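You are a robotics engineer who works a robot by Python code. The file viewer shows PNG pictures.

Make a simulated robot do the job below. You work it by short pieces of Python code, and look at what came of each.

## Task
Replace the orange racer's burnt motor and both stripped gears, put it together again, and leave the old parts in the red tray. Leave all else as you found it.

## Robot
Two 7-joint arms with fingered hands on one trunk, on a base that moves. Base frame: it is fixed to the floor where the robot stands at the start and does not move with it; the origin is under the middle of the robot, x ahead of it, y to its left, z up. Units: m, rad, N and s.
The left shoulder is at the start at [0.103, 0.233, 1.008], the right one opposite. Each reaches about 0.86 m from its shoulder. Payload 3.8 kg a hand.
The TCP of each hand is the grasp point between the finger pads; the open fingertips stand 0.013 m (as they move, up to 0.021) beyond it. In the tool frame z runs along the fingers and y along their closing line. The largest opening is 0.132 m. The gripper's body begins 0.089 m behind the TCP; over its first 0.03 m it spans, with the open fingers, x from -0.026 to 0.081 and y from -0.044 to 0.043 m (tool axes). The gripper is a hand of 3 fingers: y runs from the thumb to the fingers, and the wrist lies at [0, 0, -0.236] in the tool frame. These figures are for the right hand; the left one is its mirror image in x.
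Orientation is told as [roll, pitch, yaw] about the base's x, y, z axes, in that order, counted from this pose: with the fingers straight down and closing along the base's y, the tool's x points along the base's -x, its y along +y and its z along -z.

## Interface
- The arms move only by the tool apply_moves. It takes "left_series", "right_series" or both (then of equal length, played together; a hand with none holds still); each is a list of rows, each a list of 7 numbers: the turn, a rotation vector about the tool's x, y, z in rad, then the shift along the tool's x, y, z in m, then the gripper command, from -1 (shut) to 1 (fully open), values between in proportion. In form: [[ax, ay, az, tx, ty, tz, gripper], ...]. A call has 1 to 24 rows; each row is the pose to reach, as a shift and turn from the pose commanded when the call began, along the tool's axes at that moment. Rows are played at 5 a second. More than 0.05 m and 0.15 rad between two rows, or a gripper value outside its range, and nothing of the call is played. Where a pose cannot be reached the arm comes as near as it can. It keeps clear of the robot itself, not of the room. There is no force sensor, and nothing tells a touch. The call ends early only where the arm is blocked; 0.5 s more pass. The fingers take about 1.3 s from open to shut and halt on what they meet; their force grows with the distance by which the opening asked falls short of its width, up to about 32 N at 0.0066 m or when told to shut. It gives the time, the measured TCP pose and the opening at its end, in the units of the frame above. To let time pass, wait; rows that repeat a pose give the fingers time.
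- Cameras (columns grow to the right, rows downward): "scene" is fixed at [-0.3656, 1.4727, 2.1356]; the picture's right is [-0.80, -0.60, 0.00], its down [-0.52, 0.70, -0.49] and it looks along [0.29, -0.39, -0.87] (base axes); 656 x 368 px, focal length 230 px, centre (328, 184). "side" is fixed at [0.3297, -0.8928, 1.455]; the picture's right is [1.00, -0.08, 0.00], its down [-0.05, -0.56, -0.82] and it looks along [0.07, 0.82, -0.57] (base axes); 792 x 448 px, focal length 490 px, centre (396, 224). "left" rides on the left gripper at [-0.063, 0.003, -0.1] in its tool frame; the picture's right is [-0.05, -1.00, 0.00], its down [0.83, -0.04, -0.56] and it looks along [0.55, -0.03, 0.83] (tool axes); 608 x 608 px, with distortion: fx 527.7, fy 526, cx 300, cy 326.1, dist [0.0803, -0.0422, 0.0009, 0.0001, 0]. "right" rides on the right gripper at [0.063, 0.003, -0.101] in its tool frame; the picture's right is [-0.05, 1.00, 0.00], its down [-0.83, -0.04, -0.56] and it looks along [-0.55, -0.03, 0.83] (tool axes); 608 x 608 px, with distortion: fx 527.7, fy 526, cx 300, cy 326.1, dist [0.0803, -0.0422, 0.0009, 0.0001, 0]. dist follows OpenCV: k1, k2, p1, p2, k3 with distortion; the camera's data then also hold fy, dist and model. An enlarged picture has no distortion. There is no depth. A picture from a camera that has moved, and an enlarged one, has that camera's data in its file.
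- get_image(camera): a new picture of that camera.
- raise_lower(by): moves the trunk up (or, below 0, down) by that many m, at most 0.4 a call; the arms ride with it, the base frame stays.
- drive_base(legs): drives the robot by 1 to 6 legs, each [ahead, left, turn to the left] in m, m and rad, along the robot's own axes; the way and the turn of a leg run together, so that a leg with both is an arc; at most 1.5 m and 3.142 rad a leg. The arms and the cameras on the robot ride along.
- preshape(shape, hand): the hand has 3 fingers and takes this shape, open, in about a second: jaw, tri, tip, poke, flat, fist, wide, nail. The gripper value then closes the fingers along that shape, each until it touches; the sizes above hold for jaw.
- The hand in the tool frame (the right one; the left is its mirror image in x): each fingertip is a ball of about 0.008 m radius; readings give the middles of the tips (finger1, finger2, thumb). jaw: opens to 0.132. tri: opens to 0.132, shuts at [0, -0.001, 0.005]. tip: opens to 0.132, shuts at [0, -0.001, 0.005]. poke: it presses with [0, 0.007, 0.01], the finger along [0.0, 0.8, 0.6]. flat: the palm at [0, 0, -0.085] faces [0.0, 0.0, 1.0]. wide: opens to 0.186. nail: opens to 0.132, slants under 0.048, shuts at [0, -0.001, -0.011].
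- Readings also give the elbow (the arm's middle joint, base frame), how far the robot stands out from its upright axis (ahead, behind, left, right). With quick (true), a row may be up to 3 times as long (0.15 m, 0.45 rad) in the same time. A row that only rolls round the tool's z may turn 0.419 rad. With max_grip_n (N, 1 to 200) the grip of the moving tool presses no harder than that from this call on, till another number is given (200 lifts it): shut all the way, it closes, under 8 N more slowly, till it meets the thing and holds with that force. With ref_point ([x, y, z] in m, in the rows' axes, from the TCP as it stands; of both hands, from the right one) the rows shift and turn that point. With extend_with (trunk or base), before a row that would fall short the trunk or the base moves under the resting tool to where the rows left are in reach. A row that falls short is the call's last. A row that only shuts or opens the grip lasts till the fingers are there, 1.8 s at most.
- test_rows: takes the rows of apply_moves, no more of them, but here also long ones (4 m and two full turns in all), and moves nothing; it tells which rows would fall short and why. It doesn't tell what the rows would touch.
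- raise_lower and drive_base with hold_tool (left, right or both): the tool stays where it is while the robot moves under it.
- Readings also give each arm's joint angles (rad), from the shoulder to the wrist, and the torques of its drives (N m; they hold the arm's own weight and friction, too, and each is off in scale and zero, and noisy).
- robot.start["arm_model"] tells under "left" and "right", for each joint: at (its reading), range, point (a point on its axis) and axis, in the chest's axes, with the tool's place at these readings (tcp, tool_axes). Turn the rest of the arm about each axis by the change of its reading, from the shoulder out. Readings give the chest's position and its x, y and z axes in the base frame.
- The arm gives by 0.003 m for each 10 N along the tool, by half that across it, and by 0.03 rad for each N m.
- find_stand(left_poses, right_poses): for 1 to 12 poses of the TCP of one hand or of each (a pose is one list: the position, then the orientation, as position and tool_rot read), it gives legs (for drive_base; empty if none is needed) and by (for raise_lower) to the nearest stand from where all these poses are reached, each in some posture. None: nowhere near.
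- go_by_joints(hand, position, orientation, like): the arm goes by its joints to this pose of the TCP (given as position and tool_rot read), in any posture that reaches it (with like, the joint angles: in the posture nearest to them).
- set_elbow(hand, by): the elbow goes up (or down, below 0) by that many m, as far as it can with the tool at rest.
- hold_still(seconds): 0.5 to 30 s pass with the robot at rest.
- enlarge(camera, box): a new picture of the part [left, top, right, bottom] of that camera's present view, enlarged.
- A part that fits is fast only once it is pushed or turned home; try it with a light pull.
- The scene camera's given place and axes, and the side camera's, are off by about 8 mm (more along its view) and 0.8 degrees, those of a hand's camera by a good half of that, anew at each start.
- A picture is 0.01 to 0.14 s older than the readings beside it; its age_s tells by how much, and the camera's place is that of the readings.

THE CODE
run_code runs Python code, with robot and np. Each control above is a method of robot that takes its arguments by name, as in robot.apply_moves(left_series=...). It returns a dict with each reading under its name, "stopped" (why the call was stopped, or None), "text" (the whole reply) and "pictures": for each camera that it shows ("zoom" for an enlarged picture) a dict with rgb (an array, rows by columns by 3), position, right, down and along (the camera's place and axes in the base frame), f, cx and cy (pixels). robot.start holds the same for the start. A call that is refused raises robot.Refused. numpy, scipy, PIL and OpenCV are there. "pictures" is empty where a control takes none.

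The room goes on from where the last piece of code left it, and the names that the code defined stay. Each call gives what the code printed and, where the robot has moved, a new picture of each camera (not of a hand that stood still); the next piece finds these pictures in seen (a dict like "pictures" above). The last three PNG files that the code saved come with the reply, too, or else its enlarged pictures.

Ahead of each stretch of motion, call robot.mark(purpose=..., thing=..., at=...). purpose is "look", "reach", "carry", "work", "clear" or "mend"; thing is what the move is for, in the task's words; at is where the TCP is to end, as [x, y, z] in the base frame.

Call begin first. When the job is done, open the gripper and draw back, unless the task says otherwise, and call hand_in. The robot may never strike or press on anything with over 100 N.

Request:
begin()

```text
The code runs in /workdir/runs/start0.
t: 0.0
left_position: [0.4641, 0.1491, 0.9859]
left_tool_rot: [-0.001, -0.001, 0.001]
left_grip_width: 0.1321
left_shape: jaw
left_fingertips: [[-0.012, 0.0747, 0.005], [0.0125, 0.0743, 0.0047], [0.0002, -0.0748, 0.0042]]
left_joint angles: [2.185, 1.119, -0.894, 1.813, -1.22, 2.011, -0.258]
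left_joint torques: [13.34, 4.01, 5.75, -1.05, -0.1, -0.01, -0.05]
left_elbow: [0.3693, 0.3954, 1.0877]
right_position: [0.3514, -0.1232, 0.9984]
right_tool_rot: [0.0, -0.001, 0.0]
right_grip_width: 0.1318
right_shape: jaw
right_fingertips: [[0.0122, 0.0743, 0.0041], [-0.0119, 0.0744, 0.0047], [-0.0002, -0.0748, 0.0041]]
right_joint angles: [2.21, 1.066, -0.724, 2.124, 2.164, -2.011, 0.187]
right_joint torques: [12.43, 1.67, 4.25, -2.55, 0.03, -0.02, 0.05]
right_elbow: [0.3756, -0.3855, 1.0957]
trunk travel left (down, up): [-0.3, 0.182]
robot x, y, heading: [0.0035, 0.0005, -0.001]
stands out: [0.552, 0.289, 0.471, 0.459]
chest position: [0.0545, -0.0005, 1.0015]
chest axes: [[0.8433, 0.0, -0.5375], [0.0, 1.0, 0.0], [0.5375, 0.0, 0.8433]]
at 0 s; pictures: scene, right, left, side
```

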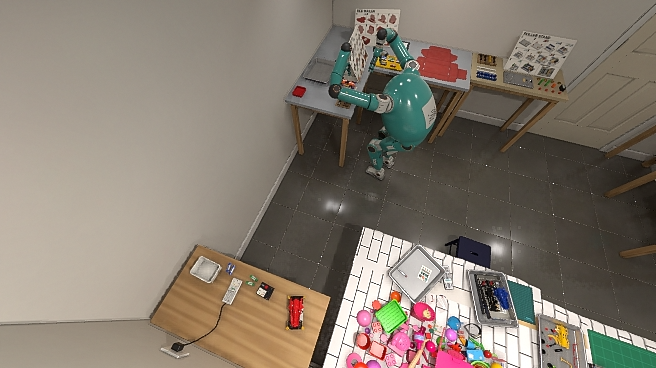

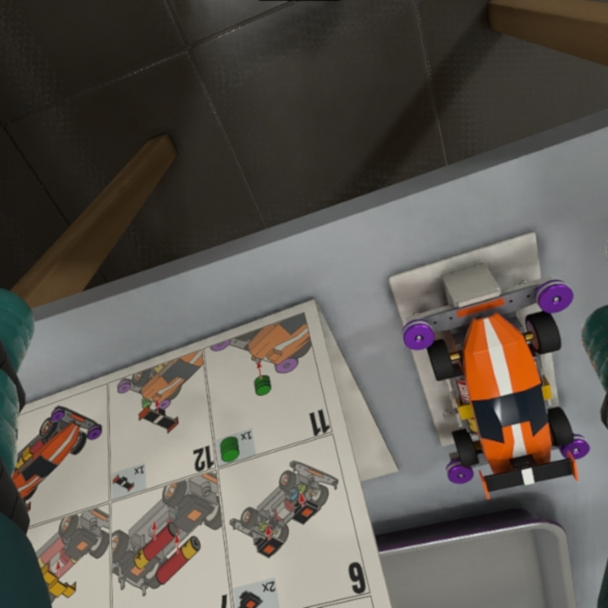

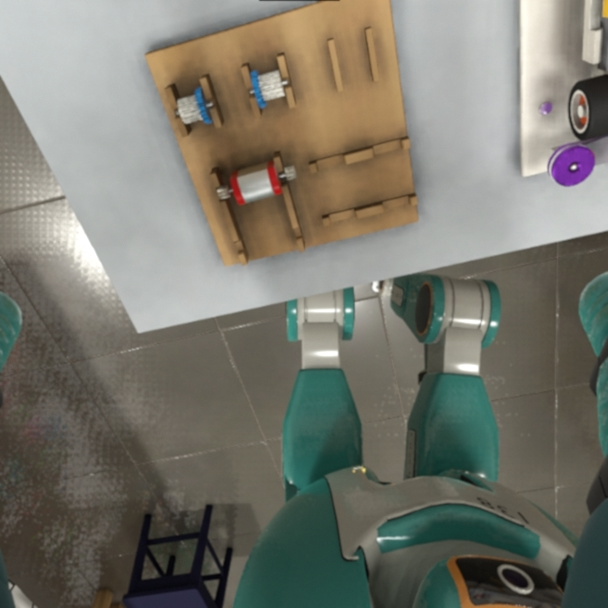

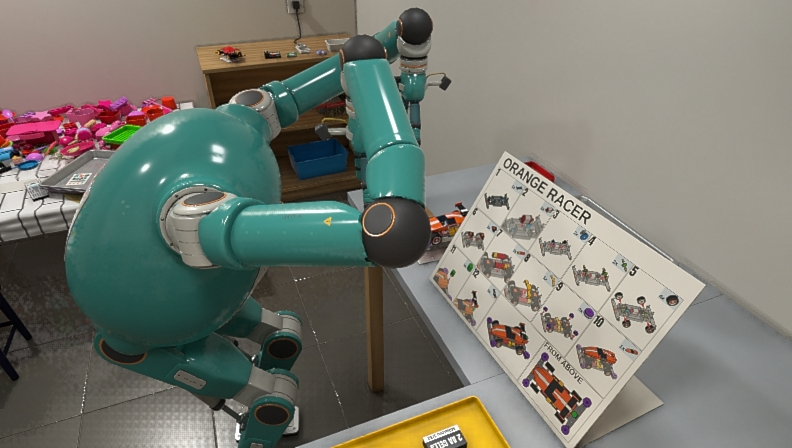

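```python
print(robot.start.keys())
print(robot.start['arm_model'])
for k,v in robot.start['pictures'].items():
    print(k,{a:b for a,b in v.items() if a!='rgb'})
r=robot.enlarge(camera='side',box=[425,140,715,448])
print(r['text'])
r2=robot.enlarge(camera='scene',box=[275,0,415,140])
```

```text
dict_keys(['stopped', 'text', 't', 'left_position', 'left_tool_rot', 'left_grip_width', 'left_shape', 'left_fingertips', 'left_joint angles', 'left_joint torques', 'left_elbow', 'right_position', 'right_tool_rot', 'right_grip_width', 'right_shape', 'right_fingertips', 'right_joint angles', 'right_joint torques', 'right_elbow', 'trunk travel left (down, up)', 'robot x, y, heading', 'stands out', 'chest position', 'chest axes', 'pictures', 'arm_model'])
{'left': {'at': [2.1855, 1.11806, -0.89448, 1.81427, -1.21981, 2.00992, -0.25796], 'range': [[-1.15192, 2.96706], [-0.40143, 2.56563], [-2.56563, 2.56563], [0.03491, 2.51327], [-2.86234, 2.86234], [-2.00713, 2.00713], [-3.00197, 3.00197]], 'point': [[0.02, 0.1739, 0.0], [0.0367, 0.2334, 0.0307], [0.0907, 0.2896, 0.088], [0.2198, 0.3982, 0.2408], [0.2333, 0.3262, 0.3083], [0.2265, 0.1491, 0.4061], [0.2561, 0.1491, 0.3597]], 'axis': [[0.0, -0.9553, -0.2955], [-0.5768, -0.2414, 0.7804], [-0.5584, -0.5808, -0.5924], [0.823, -0.2984, -0.4833], [0.0337, 0.8751, -0.4828], [0.8154, 0.2552, 0.5195], [-0.5374, 0.0001, 0.8433]], 'slides': [False, False, False, False, False, False, False], 'tcp': [0.3535, 0.1491, 0.2067], 'tool_axes': [[-0.8433, -0.0001, -0.5374], [0.0, 1.0, -0.0002], [0.5374, -0.0001, -0.8433]]}, 'right': {'at': [2.20976, 1.06605, -0.72414, 2.12476, 2.16351, -2.0101, 0.18658], 'range': [[-1.15192, 2.96706], [-0.40143, 2.56563], [-2.56563, 2.56563], [0.03491, 2.51327], [-2.86234, 2.86234], [-2.00713, 2.00713], [-3.00197, 3.00197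]], 'point': [[0.02, -0.1739, 0.0], [0.0364, -0.2333, 0.0311], [0.0923, -0.2851, 0.0906], [0.2206, -0.3847, 0.2501], [0.1986, -0.3024, 0.3018], [0.1236, -0.1224, 0.356], [0.1533, -0.1224, 0.3096]], 'axis': [[0.0, -0.9553, 0.2955], [0.5963, -0.2372, -0.7669], [0.5785, -0.5353, 0.6154], [-0.8119, -0.4501, 0.3717], [-0.3707, 0.8895, 0.2674], [0.8276, 0.1857, 0.5297], [0.5391, -0.0002, -0.8423]], 'slides': [False, False, False, False, False, False, False], 'tcp': [0.251, -0.1224, 0.1569], 'tool_axes': [[-0.8423, -0.0001, -0.5391], [0.0, 1.0, -0.0003], [0.5391, -0.0002, -0.8423]]}}
scene {'position': array([-0.3656,  1.4727,  2.1356]), 'right': array([-0.8022, -0.5971,  0.    ]), 'down': array([-0.5213,  0.7004, -0.4876]), 'along': array([ 0.2911, -0.3911, -0.8731]), 'f': 229.9, 'cx': 328.0, 'cy': 184.0, 'age_s': 0.078}
right {'position': array([ 0.2884, -0.1185,  1.0997]), 'right': array([ 0.0516,  0.9987, -0.0017]), 'down': array([ 0.8306, -0.042 ,  0.5552]), 'along': array([ 0.5545, -0.0302, -0.8317]), 'f': 527.7, 'cx': 300.0, 'cy': 326.1, 'fy': 526.0, 'dist': array([ 0.0803, -0.0422,  0.0009,  0.0001,  0.    ]), 'model': 'radial', 'age_s': 0.049}
left {'position': array([0.5269, 0.1521, 1.0867]), 'right': array([ 5.200e-02, -9.986e-01, -9.000e-04]), 'down': array([-0.8299, -0.0437,  0.5562]), 'along': array([-0.5555, -0.0282, -0.831 ]), 'f': 527.7, 'cx': 300.0, 'cy': 326.1, 'fy': 526.0, 'dist': array([ 0.0803, -0.0422,  0.0009,  0.0001,  0.    ]), 'model': 'radial', 'age_s': 0.027}
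side {'position': array([ 0.3297, -0.8928,  1.455 ]), 'right': array([ 0.9964, -0.0843,  0.    ]), 'down': array([-0.0478, -0.5644, -0.8241]), 'along': array([ 0.0695,  0.8212, -0.5664]), 'f': 490.5, 'cx': 396.0, 'cy': 224.0, 'age_s': 0.1}
1.45 times; it has an f, cx and cy of its own
at 0 s; pictures: 002_zoom.png, 003_zoom.png
```

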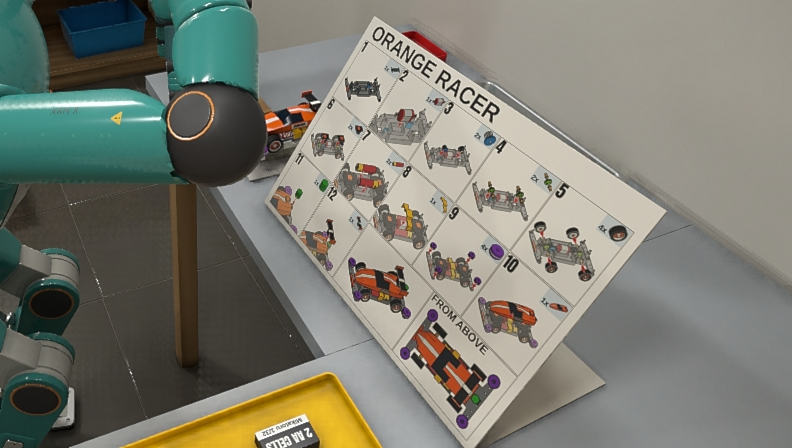

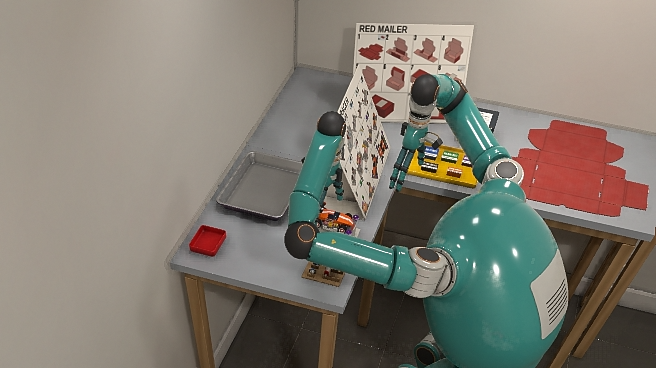

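```python
from PIL import Image
import os
def sv(r,name,key='zoom'):
    Image.fromarray(r['pictures'][key]['rgb']).save(name)
a=robot.enlarge(camera='side',box=[465,165,565,235]); sv(a,'a.png')
b=robot.enlarge(camera='side',box=[525,210,625,310]); sv(b,'b.png')
c=robot.enlarge(camera='side',box=[595,250,705,350]); sv(c,'c.png')
```

```text
at 0 s; pictures: a.png, b.png, c.png
```

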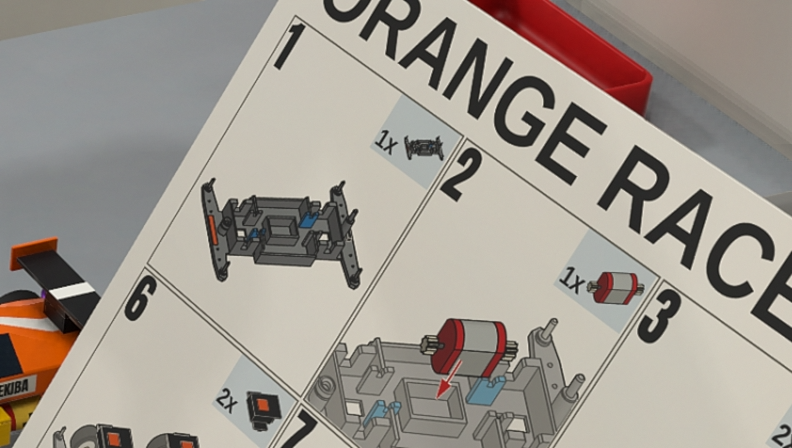

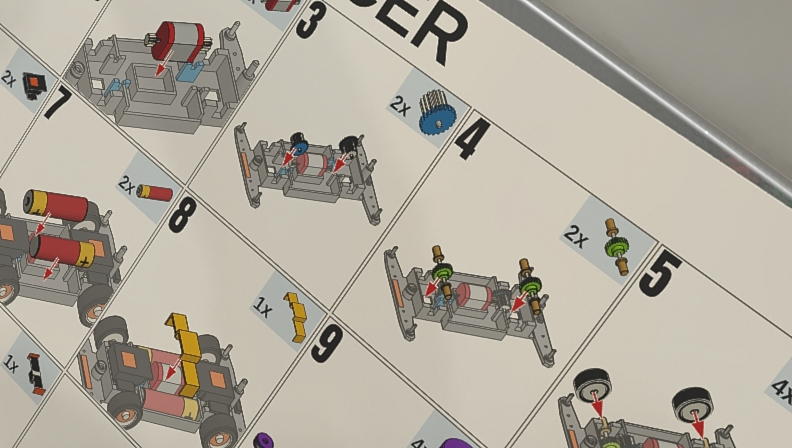

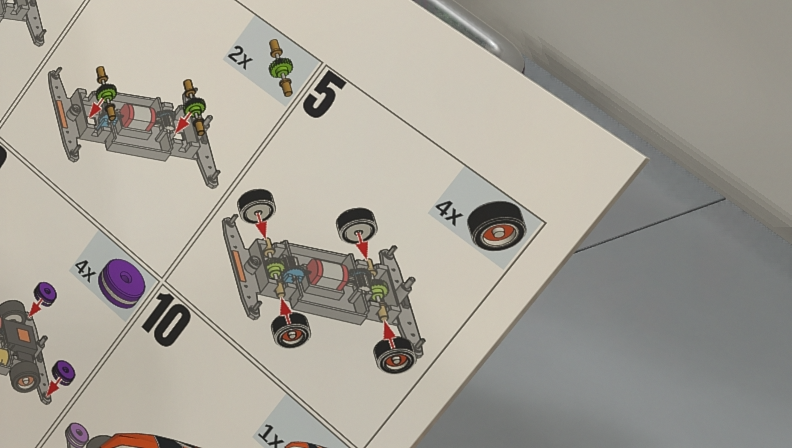

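```python
a=robot.enlarge(camera='side',box=[450,215,550,290]); sv(a,'a.png')
b=robot.enlarge(camera='side',box=[428,250,528,330]); sv(b,'b.png')
c=robot.enlarge(camera='side',box=[530,295,640,385]); sv(c,'c.png')
```

```text
at 0 s; pictures: a.png, b.png, c.png
```

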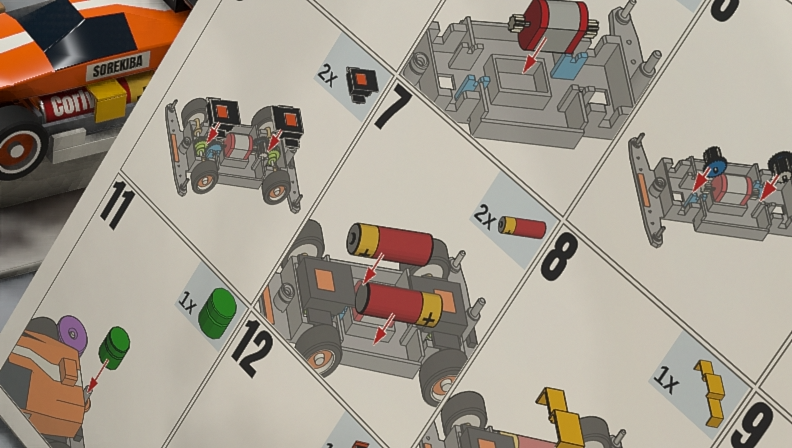

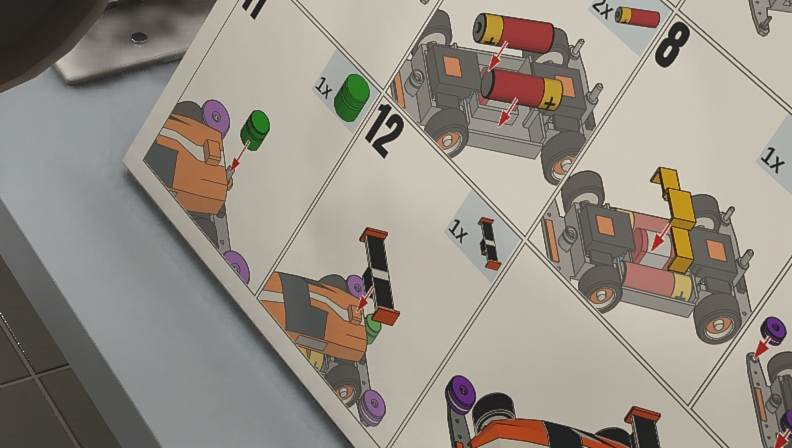

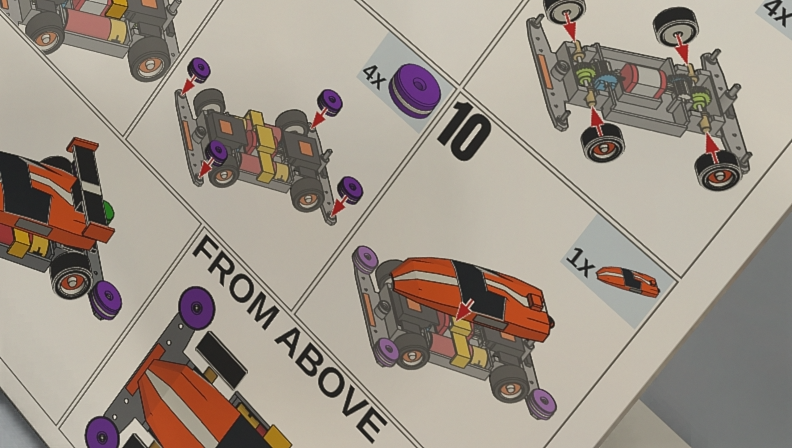

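```python
a=robot.enlarge(camera='side',box=[480,310,610,440]); sv(a,'a.png')
b=robot.enlarge(camera='right',box=[370,220,608,510]); sv(b,'b.png')
c=robot.enlarge(camera='left',box=[130,0,430,290]); sv(c,'c.png')
```

```text
at 0 s; pictures: a.png, b.png, c.png
```

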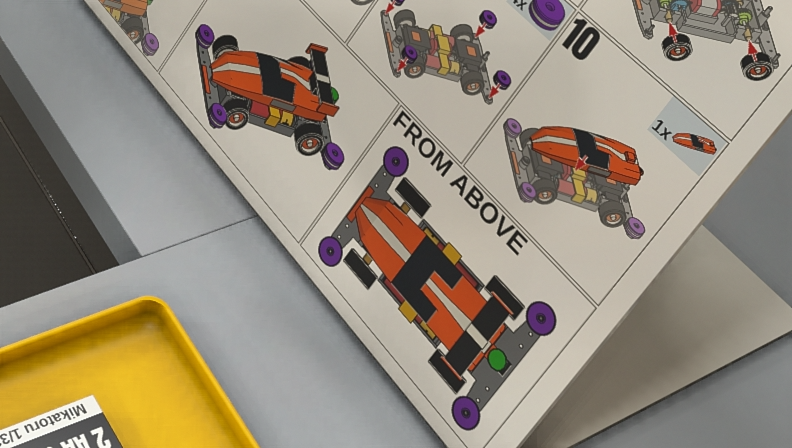

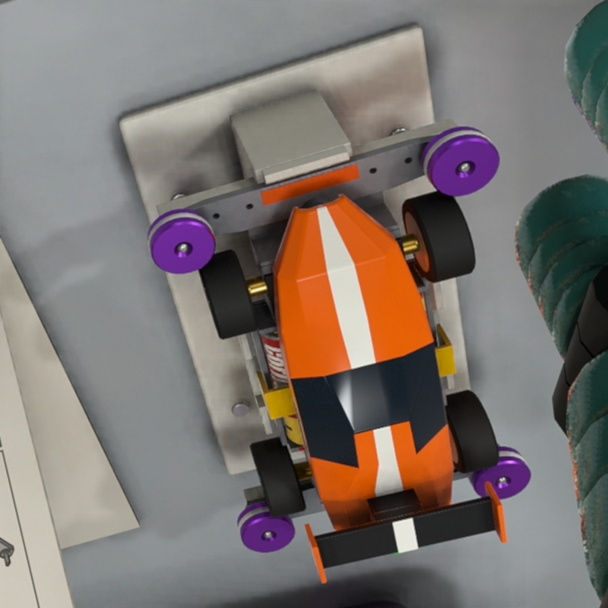

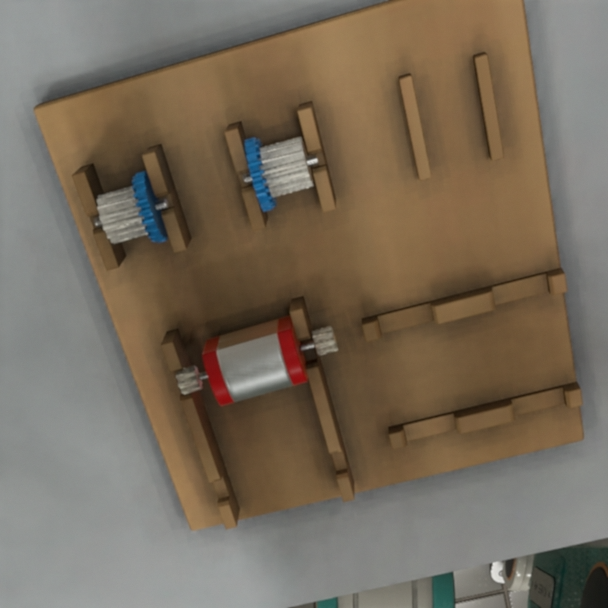

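```python
import cv2, pickle
def zoom(cam,box,name=None,scale=1):
    r=robot.enlarge(camera=cam,box=box)
    p=r['pictures']['zoom']
    if name:
        im=Image.fromarray(p['rgb'])
        if scale!=1: im=im.resize((int(im.width*scale),int(im.height*scale)),Image.LANCZOS)
        im.save(name)
    return p
p=zoom('side',[480,185,570,245],'a.png',1.7)
p=zoom('side',[530,225,620,295],'b.png',1.7)
p=zoom('side',[455,215,545,285],'c.png',1.7)
print({a:b for a,b in p.items() if a!='rgb'})
```

```text
{'position': array([ 0.3297, -0.8928,  1.455 ]), 'right': array([ 0.9964, -0.0843,  0.    ]), 'down': array([-0.0478, -0.5644, -0.8241]), 'along': array([ 0.0695,  0.8212, -0.5664]), 'f': 3139.2, 'cx': -269.6, 'cy': 57.6, 'age_s': 0.1}
at 0 s; pictures: a.png, b.png, c.png
```

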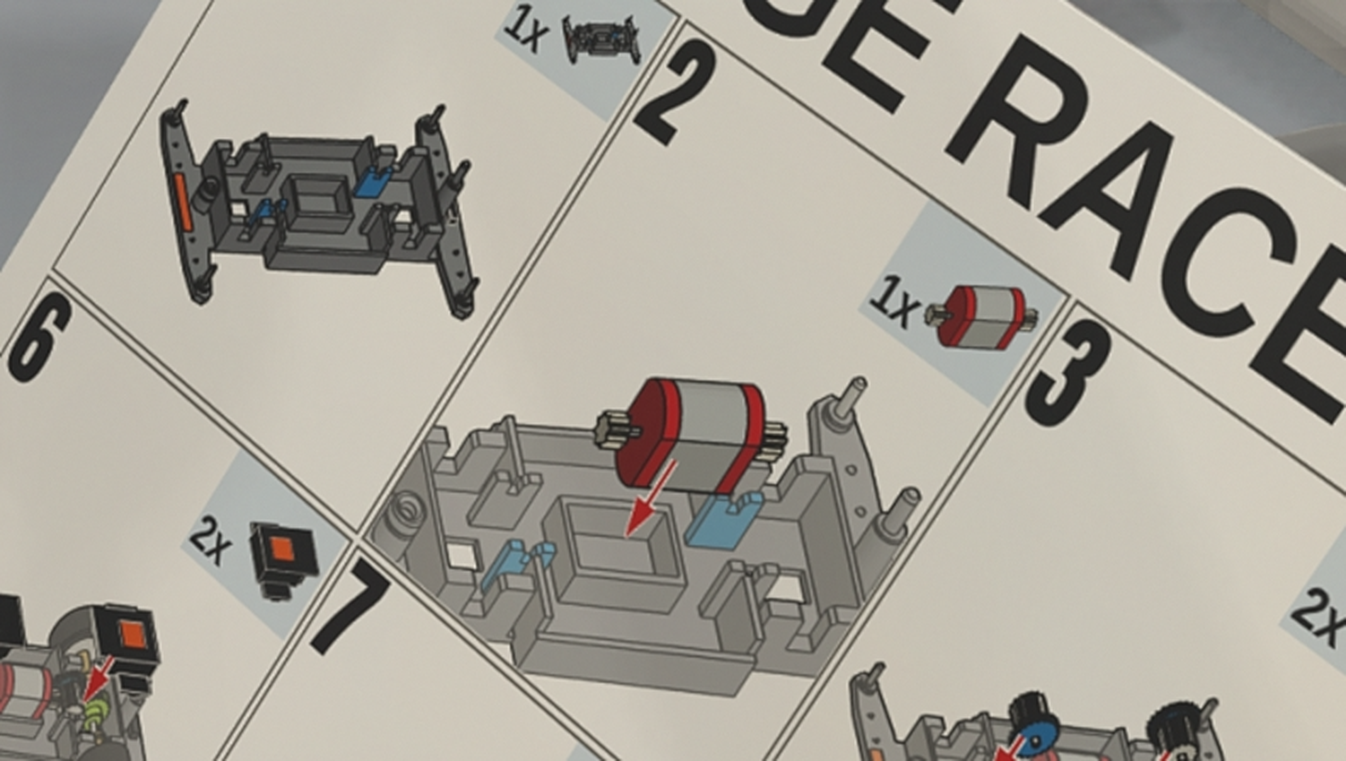

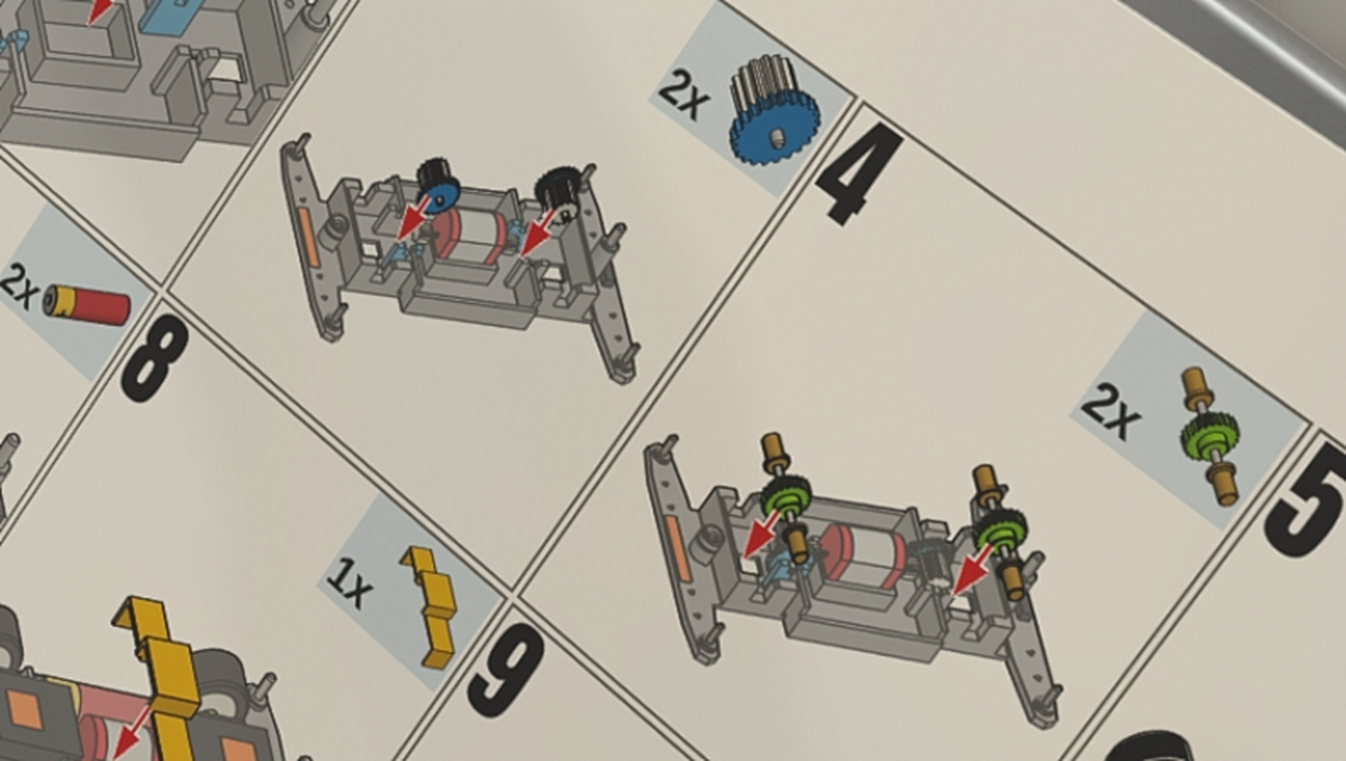

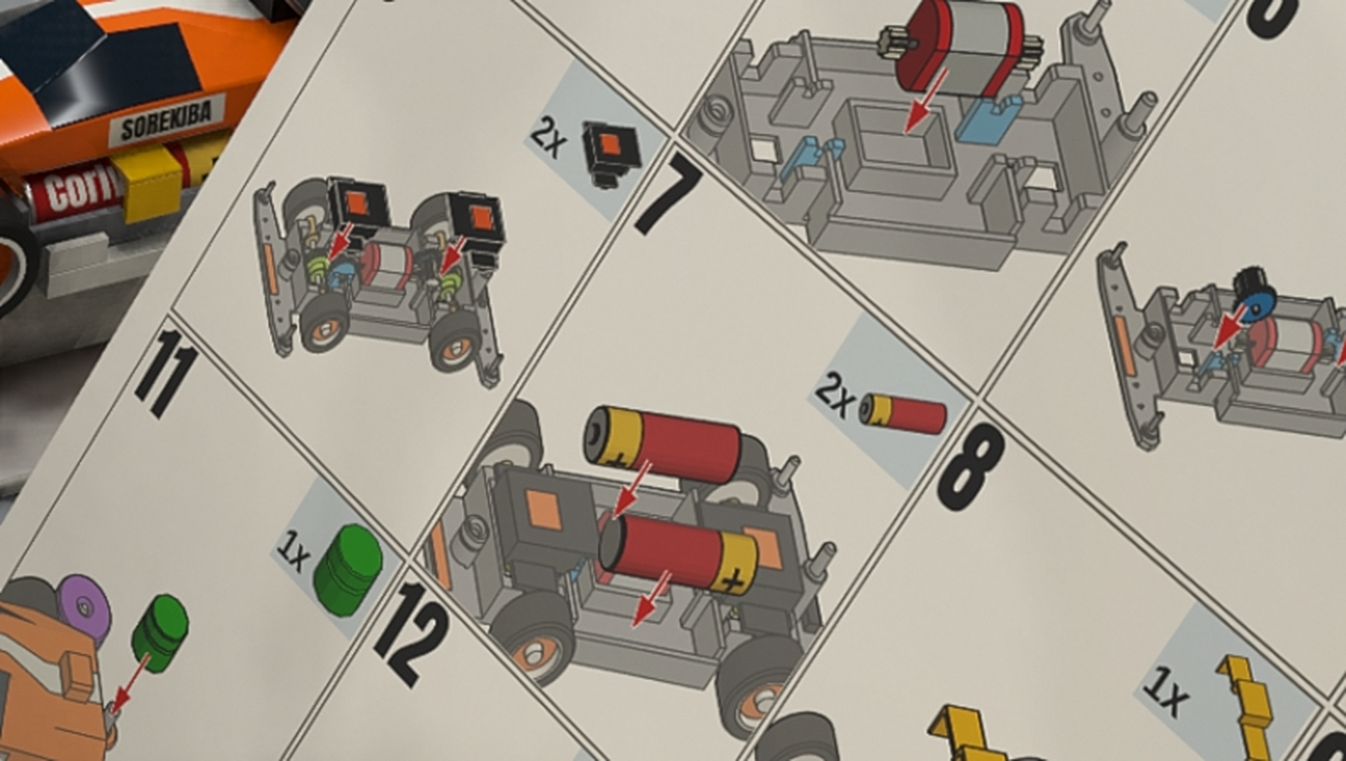

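```python
ps=zoom('scene',[282,55,372,115],'a.png',2)
pl=zoom('left',[440,0,608,230],'b.png',1.5)
pside=zoom('side',[405,185,495,275],'c.png',1.7)
```

```text
at 0 s; pictures: a.png, b.png, c.png
```

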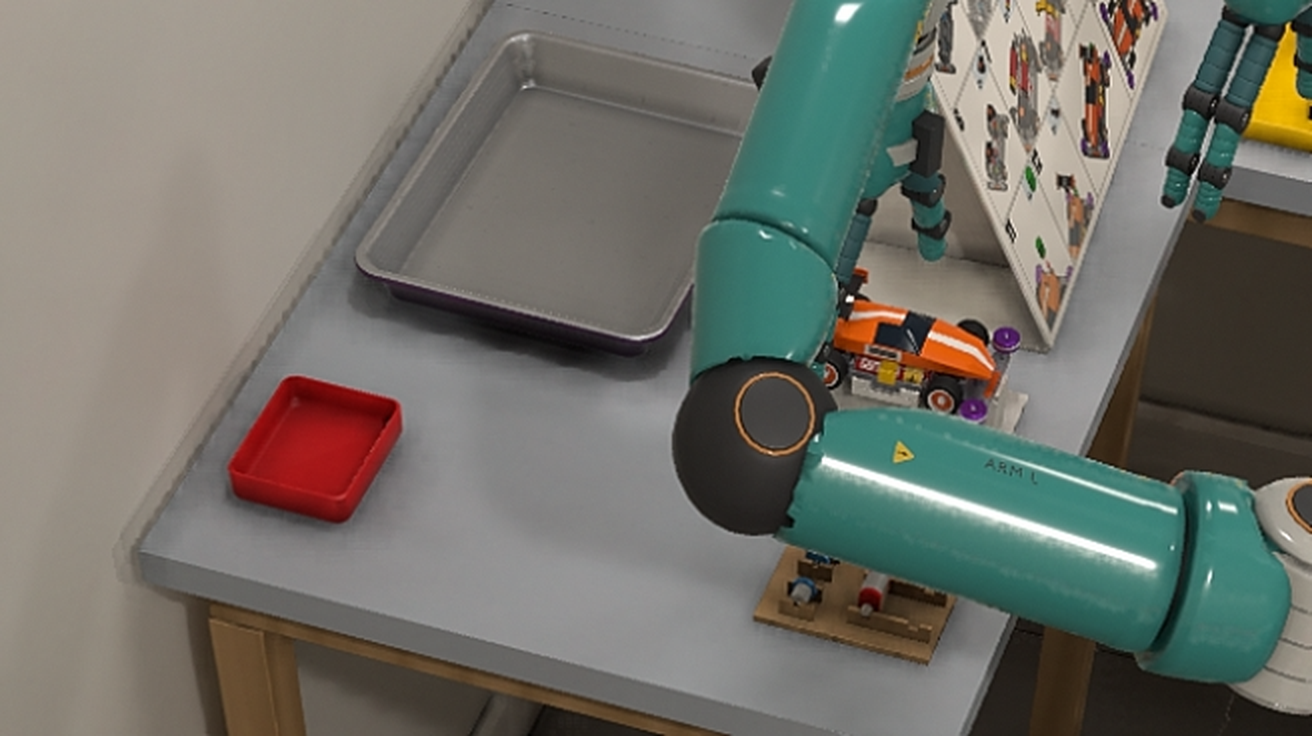

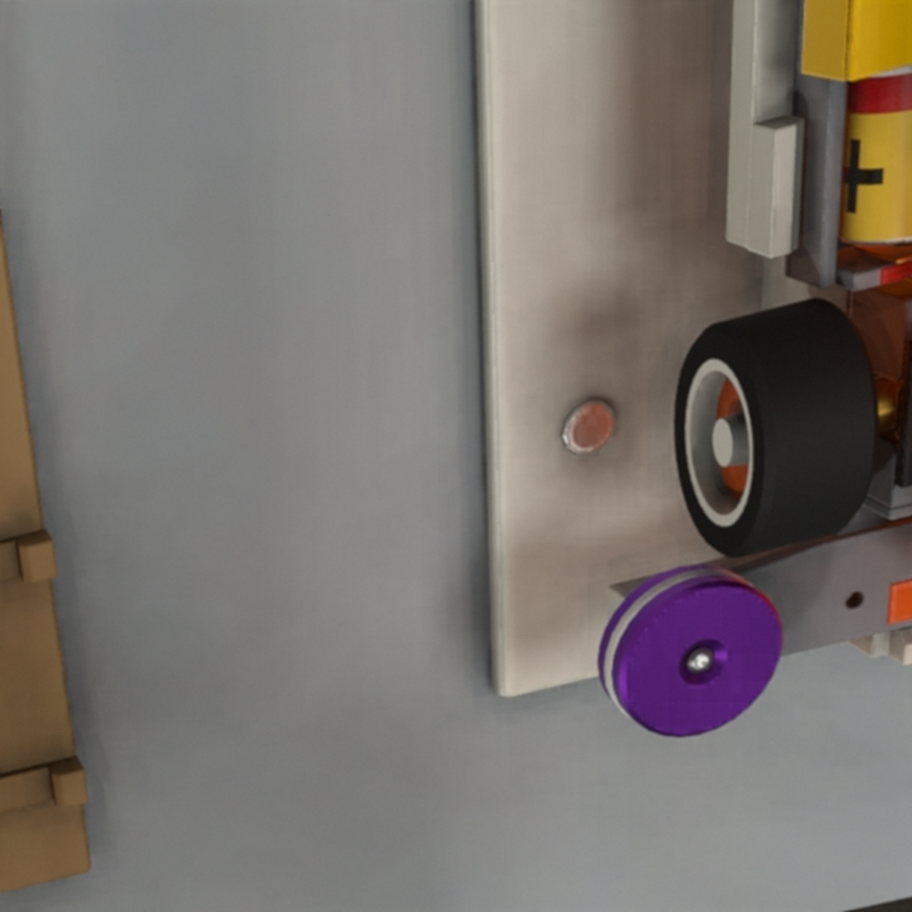

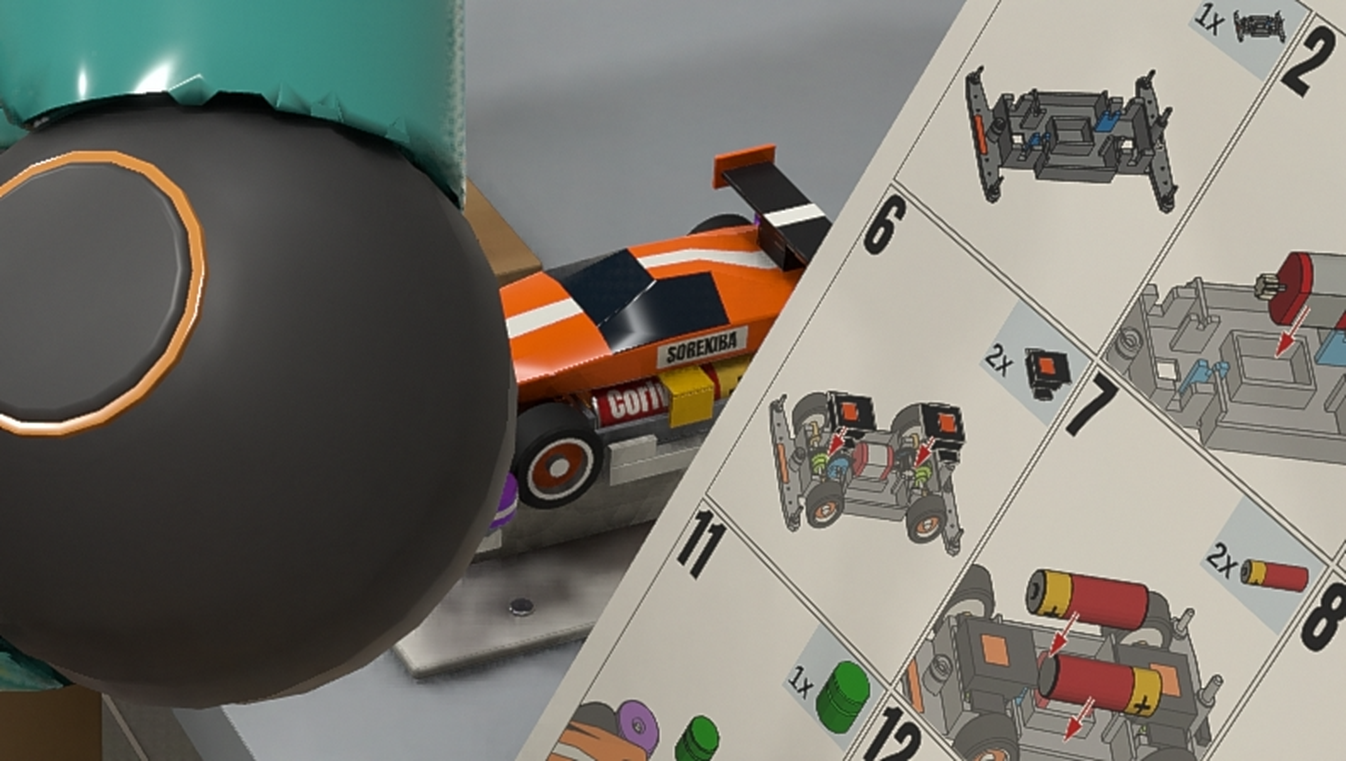

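```python
from scipy.spatial.transform import Rotation as Rot
from scipy.optimize import least_squares
np.set_printoptions(precision=4,suppress=True,linewidth=150)
def camR(p): return np.array([p['right'],p['down'],p['along']]).T
def ray(p,u,v):
    fx=p['f']; fy=p.get('fy',fx)
    if 'dist' in p and p['dist'] is not None:
        K=np.array([[fx,0,p['cx']],[0,fy,p['cy']],[0,0,1.]])
        x,y=cv2.undistortPoints(np.array([[[u,v]]],float),K,np.array(p['dist'],float))[0,0]
    else: x,y=(u-p['cx'])/fx,(v-p['cy'])/fy
    d=camR(p)@np.array([x,y,1.]); return np.array(p['position']),d/np.linalg.norm(d)
def onz(p,u,v,z):
    o,d=ray(p,u,v); return o+d*(z-o[2])/d[2]
def proj(p,X):
    c=camR(p).T@(np.array(X)-p['position']); x,y=c[0]/c[2],c[1]/c[2]
    fx=p['f']; fy=p.get('fy',fx)
    if 'dist' in p:
        k1,k2,p1,p2,k3=p['dist']; r2=x*x+y*y; s=1+k1*r2+k2*r2*r2
        x,y=x*s+2*p1*x*y+p2*(r2+2*x*x), y*s+p1*(r2+2*y*y)+2*p2*x*y
    return np.array([fx*x+p['cx'],fy*y+p['cy']])
def tri(*obs):
    A=np.zeros((3,3));b=np.zeros(3);rs=[]
    for p,u,v in obs:
        o,d=ray(p,u,v);M=np.eye(3)-np.outer(d,d);A+=M;b+=M@o;rs.append((o,M))
    X=np.linalg.solve(A,b)
    return X,[round(float(np.linalg.norm(M@(X-o))),4) for o,M in rs]
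S=robot.start['pictures']
pr=zoom('right',[370,220,608,510])
prk=zoom('left',[130,0,430,290])
print('roller',tri((pr,465,168),(pl,700/1.5,660/1.5)))
print('plate corner',tri((pr,420,27),(pl,503/1.5,692/1.5)))
print('plate corner2',tri((pr,121,121),(pside,418/1.7,673/1.7)))
print('wing corner',tri((pr,488,484),(pside,715/1.7,157/1.7)))
print('wing corner',tri((pr,505,520),(pside,774/1.7,147/1.7)))
print('roller w scene',tri((pr,465,168),(ps,974/2,408/2)))
print('roller2 w scene',tri((pr,183,248),(ps,1008/2,336/2)))
print('rack corner',tri((prk,37,107),(ps,755/2,613/2)))
print('rack corner',tri((prk,192,529),(ps,929/2,655/2)))
```

```text
roller (array([0.4548, 0.02  , 0.834 ]), [0.0004, 0.0004])
plate corner (array([0.4346, 0.0211, 0.785 ]), [0.0008, 0.0008])
plate corner2 (array([ 0.4565, -0.0698,  0.782 ]), [0.0065, 0.0065])
wing corner (array([0.5421, 0.0312, 0.8677]), [0.0017, 0.0017])
wing corner (array([0.5605, 0.0411, 0.8646]), [0.0025, 0.0025])
roller w scene (array([0.4536, 0.02  , 0.8341]), [0.0008, 0.0008])
roller2 w scene (array([ 0.4759, -0.0563,  0.835 ]), [0.001, 0.001])
rack corner (array([0.4868, 0.2279, 0.7854]), [0.0005, 0.0005])
rack corner (array([0.3698, 0.1916, 0.7862]), [0.0001, 0.0001])
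at 0 s; pictures: 019_zoom.png, 020_zoom.png
```

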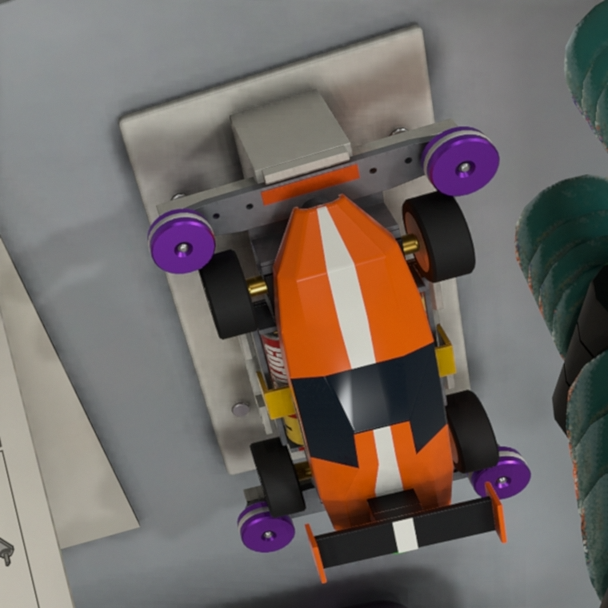

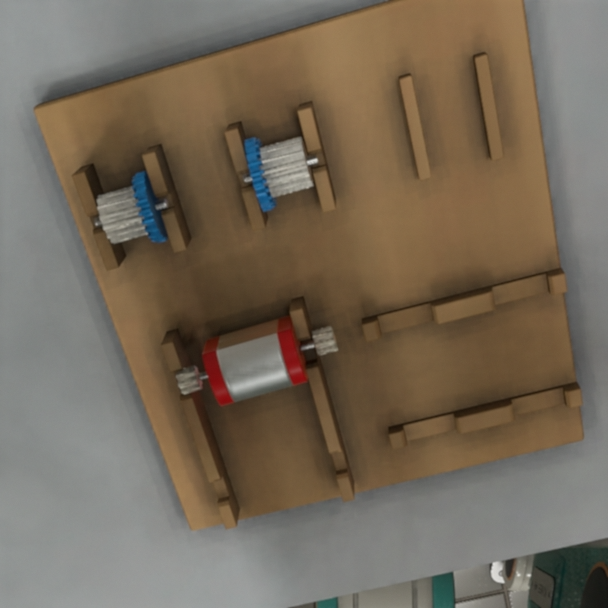

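```python
for n,(u,v) in dict(FR=(465,168),FL=(183,248),RR=(502,481),RL=(267,535)).items(): print(n,onz(pr,u,v,0.834))
for n,(u,v) in dict(a=(290,378),b=(402,402),c=(345,502),d=(230,472)).items(): print('red',n,onz(ps,u/2,v/2,0.805))
for n,(u,v) in dict(a=(520,32),b=(358,265),c=(660,342)).items(): print('pan',n,onz(ps,u/2,v/2,0.82))
for n,(u,v) in dict(a=(140,552),b=(500,0),c=(965,720),d=(1190,220)).items(): print('table',n,onz(ps,u/2,v/2,0.78))
for n,(u,v) in dict(a=(315,298),b=(398,470)).items(): print('sign',n,onz(S['right'],u,v,0.78))
psc=r2['pictures']['zoom']
print('sign top-left',tri((S['side'],505,151),(psc,339,106)))
print('sign top-right',tri((S['side'],705,284),(psc,361,68)))
for n,(u,v) in dict(motor=(255,362),g1=(130,212),g2=(280,170),rib1a=(406,76),rib1b=(422,177),rib2a=(480,55),rib2b=(494,157),r1a=(365,325),r1b=(562,275),r2a=(392,435),r2b=(578,390)).items(): print(n,onz(prk,u,v,0.80))
print('table L',onz(S['left'],138,332,0.78),onz(S['left'],607,232,0.78),onz(S['left'],0,75,0.78))
pw=zoom('side',[500,130,680,260],'a.png',1.5)
pw2=zoom('scene',[300,5,400,75],'b.png',1.7)
```

```text
FR [0.4546 0.0202 0.834 ]
FL [ 0.4779 -0.056   0.834 ]
RR [0.5803 0.0591 0.834 ]
RL [ 0.6036 -0.0174  0.834 ]
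red a [0.878  0.2514 0.805 ]
red b [0.7981 0.2237 0.805 ]
red c [0.7644 0.3267 0.805 ]
red d [0.8478 0.351  0.805 ]
pan a [ 0.9825 -0.147   0.82  ]
pan b [0.9044 0.1421 0.82  ]
pan c [0.6787 0.0794 0.82  ]
table a [0.867  0.4287 0.78  ]
table b [ 1.0625 -0.2201  0.78  ]
table c [0.3199 0.2216 0.78  ]
table d [ 0.4733 -0.3136  0.78  ]
sign a [ 0.4783 -0.1183  0.78  ]
sign b [ 0.6586 -0.0518  0.78  ]
sign top-left (array([ 0.6023, -0.1328,  1.0898]), [0.0228, 0.0228])
sign top-right (array([ 0.7515, -0.4635,  1.0425]), [0.004, 0.004])
motor [0.4288 0.1714 0.8   ]
g1 [0.4656 0.2031 0.8   ]
g2 [0.4774 0.1656 0.8   ]
rib1a [0.4995 0.1363 0.8   ]
rib1b [0.4776 0.1305 0.8   ]
rib2a [0.5047 0.1194 0.8   ]
rib2b [0.4831 0.1133 0.8   ]
r1a [0.4404 0.1422 0.8   ]
r1b [0.456 0.092 0.8  ]
r2a [0.4098 0.1327 0.8   ]
r2b [0.4256 0.0825 0.8   ]
table L [0.311  0.2547 0.78  ] [ 0.4013 -0.0422  0.78  ] [0.4708 0.3052 0.78  ]
at 0 s; pictures: a.png, b.png
```

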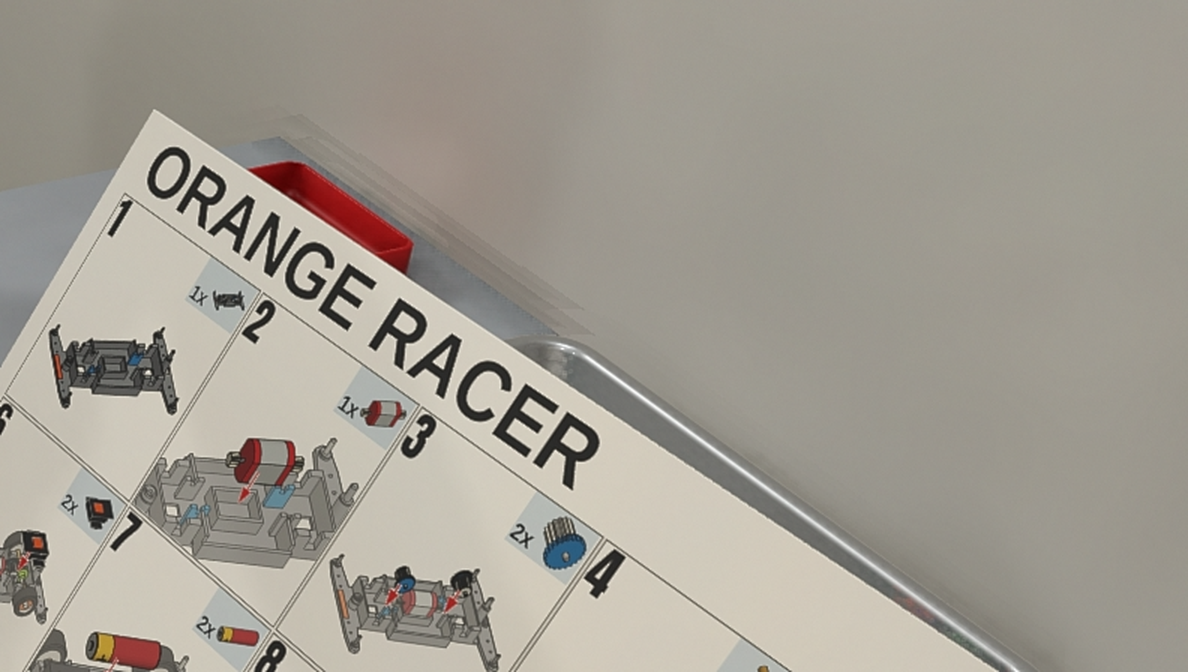

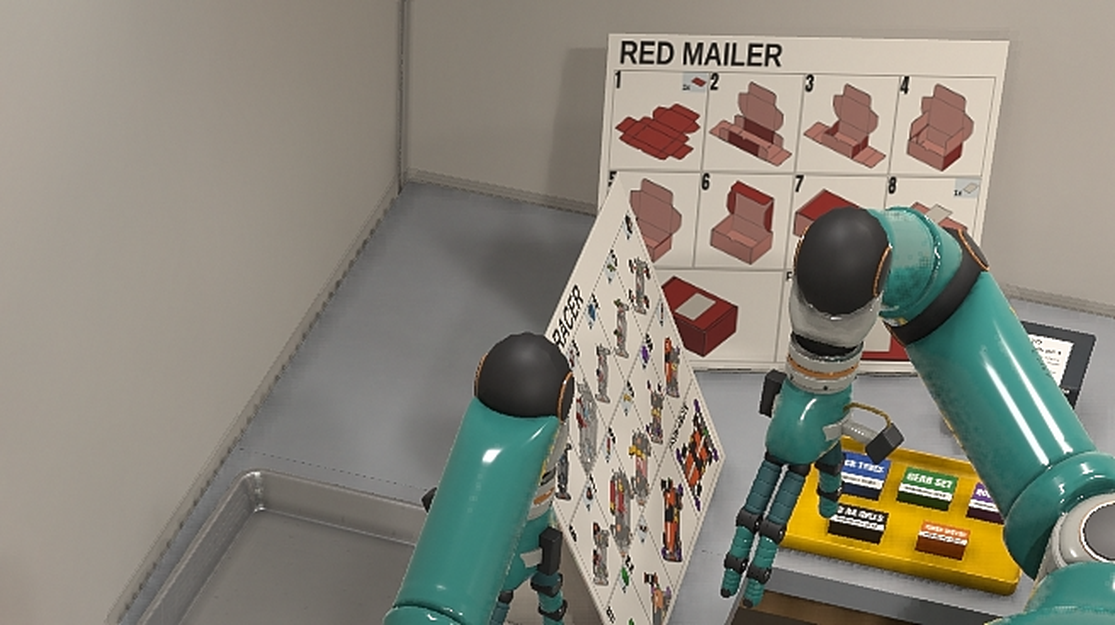

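```python
TH=0.299; U=np.array([np.cos(TH),np.sin(TH),0]); V=np.array([-np.sin(TH),np.cos(TH),0]); Z=np.array([0,0,1.])
C0=np.array([0.5291,0.0015,0.0])
def W(u,v,z): return C0+u*U+v*V+z*Z
def Cc(X): X=np.array(X)-C0; return np.array([X@U,X@V,X[2]])
# sign's left edge
o,d=ray(S['side'],505,151); a=np.array([0.4783,-0.1183,0.78]); b=np.array([0.6586,-0.0518,0.78]); n=np.cross(b-a,Z)
X=o+d*((a-o)@n)/(d@n); print('sign top',X,Cc(X),Cc(a),Cc(b))
q1=zoom('right',[455,400,600,510],'a.png',1.6)
q2=zoom('right',[420,245,560,365],'b.png',1.6)
q3=zoom('side',[515,345,605,435],'c.png',1.7)
```

```text
sign top [ 0.6059 -0.0712  1.0437] [ 0.052  -0.0921  1.0437] [-0.0838 -0.0995  0.78  ] [ 0.1081 -0.0891  0.78  ]
at 0 s; pictures: a.png, b.png, c.png
```

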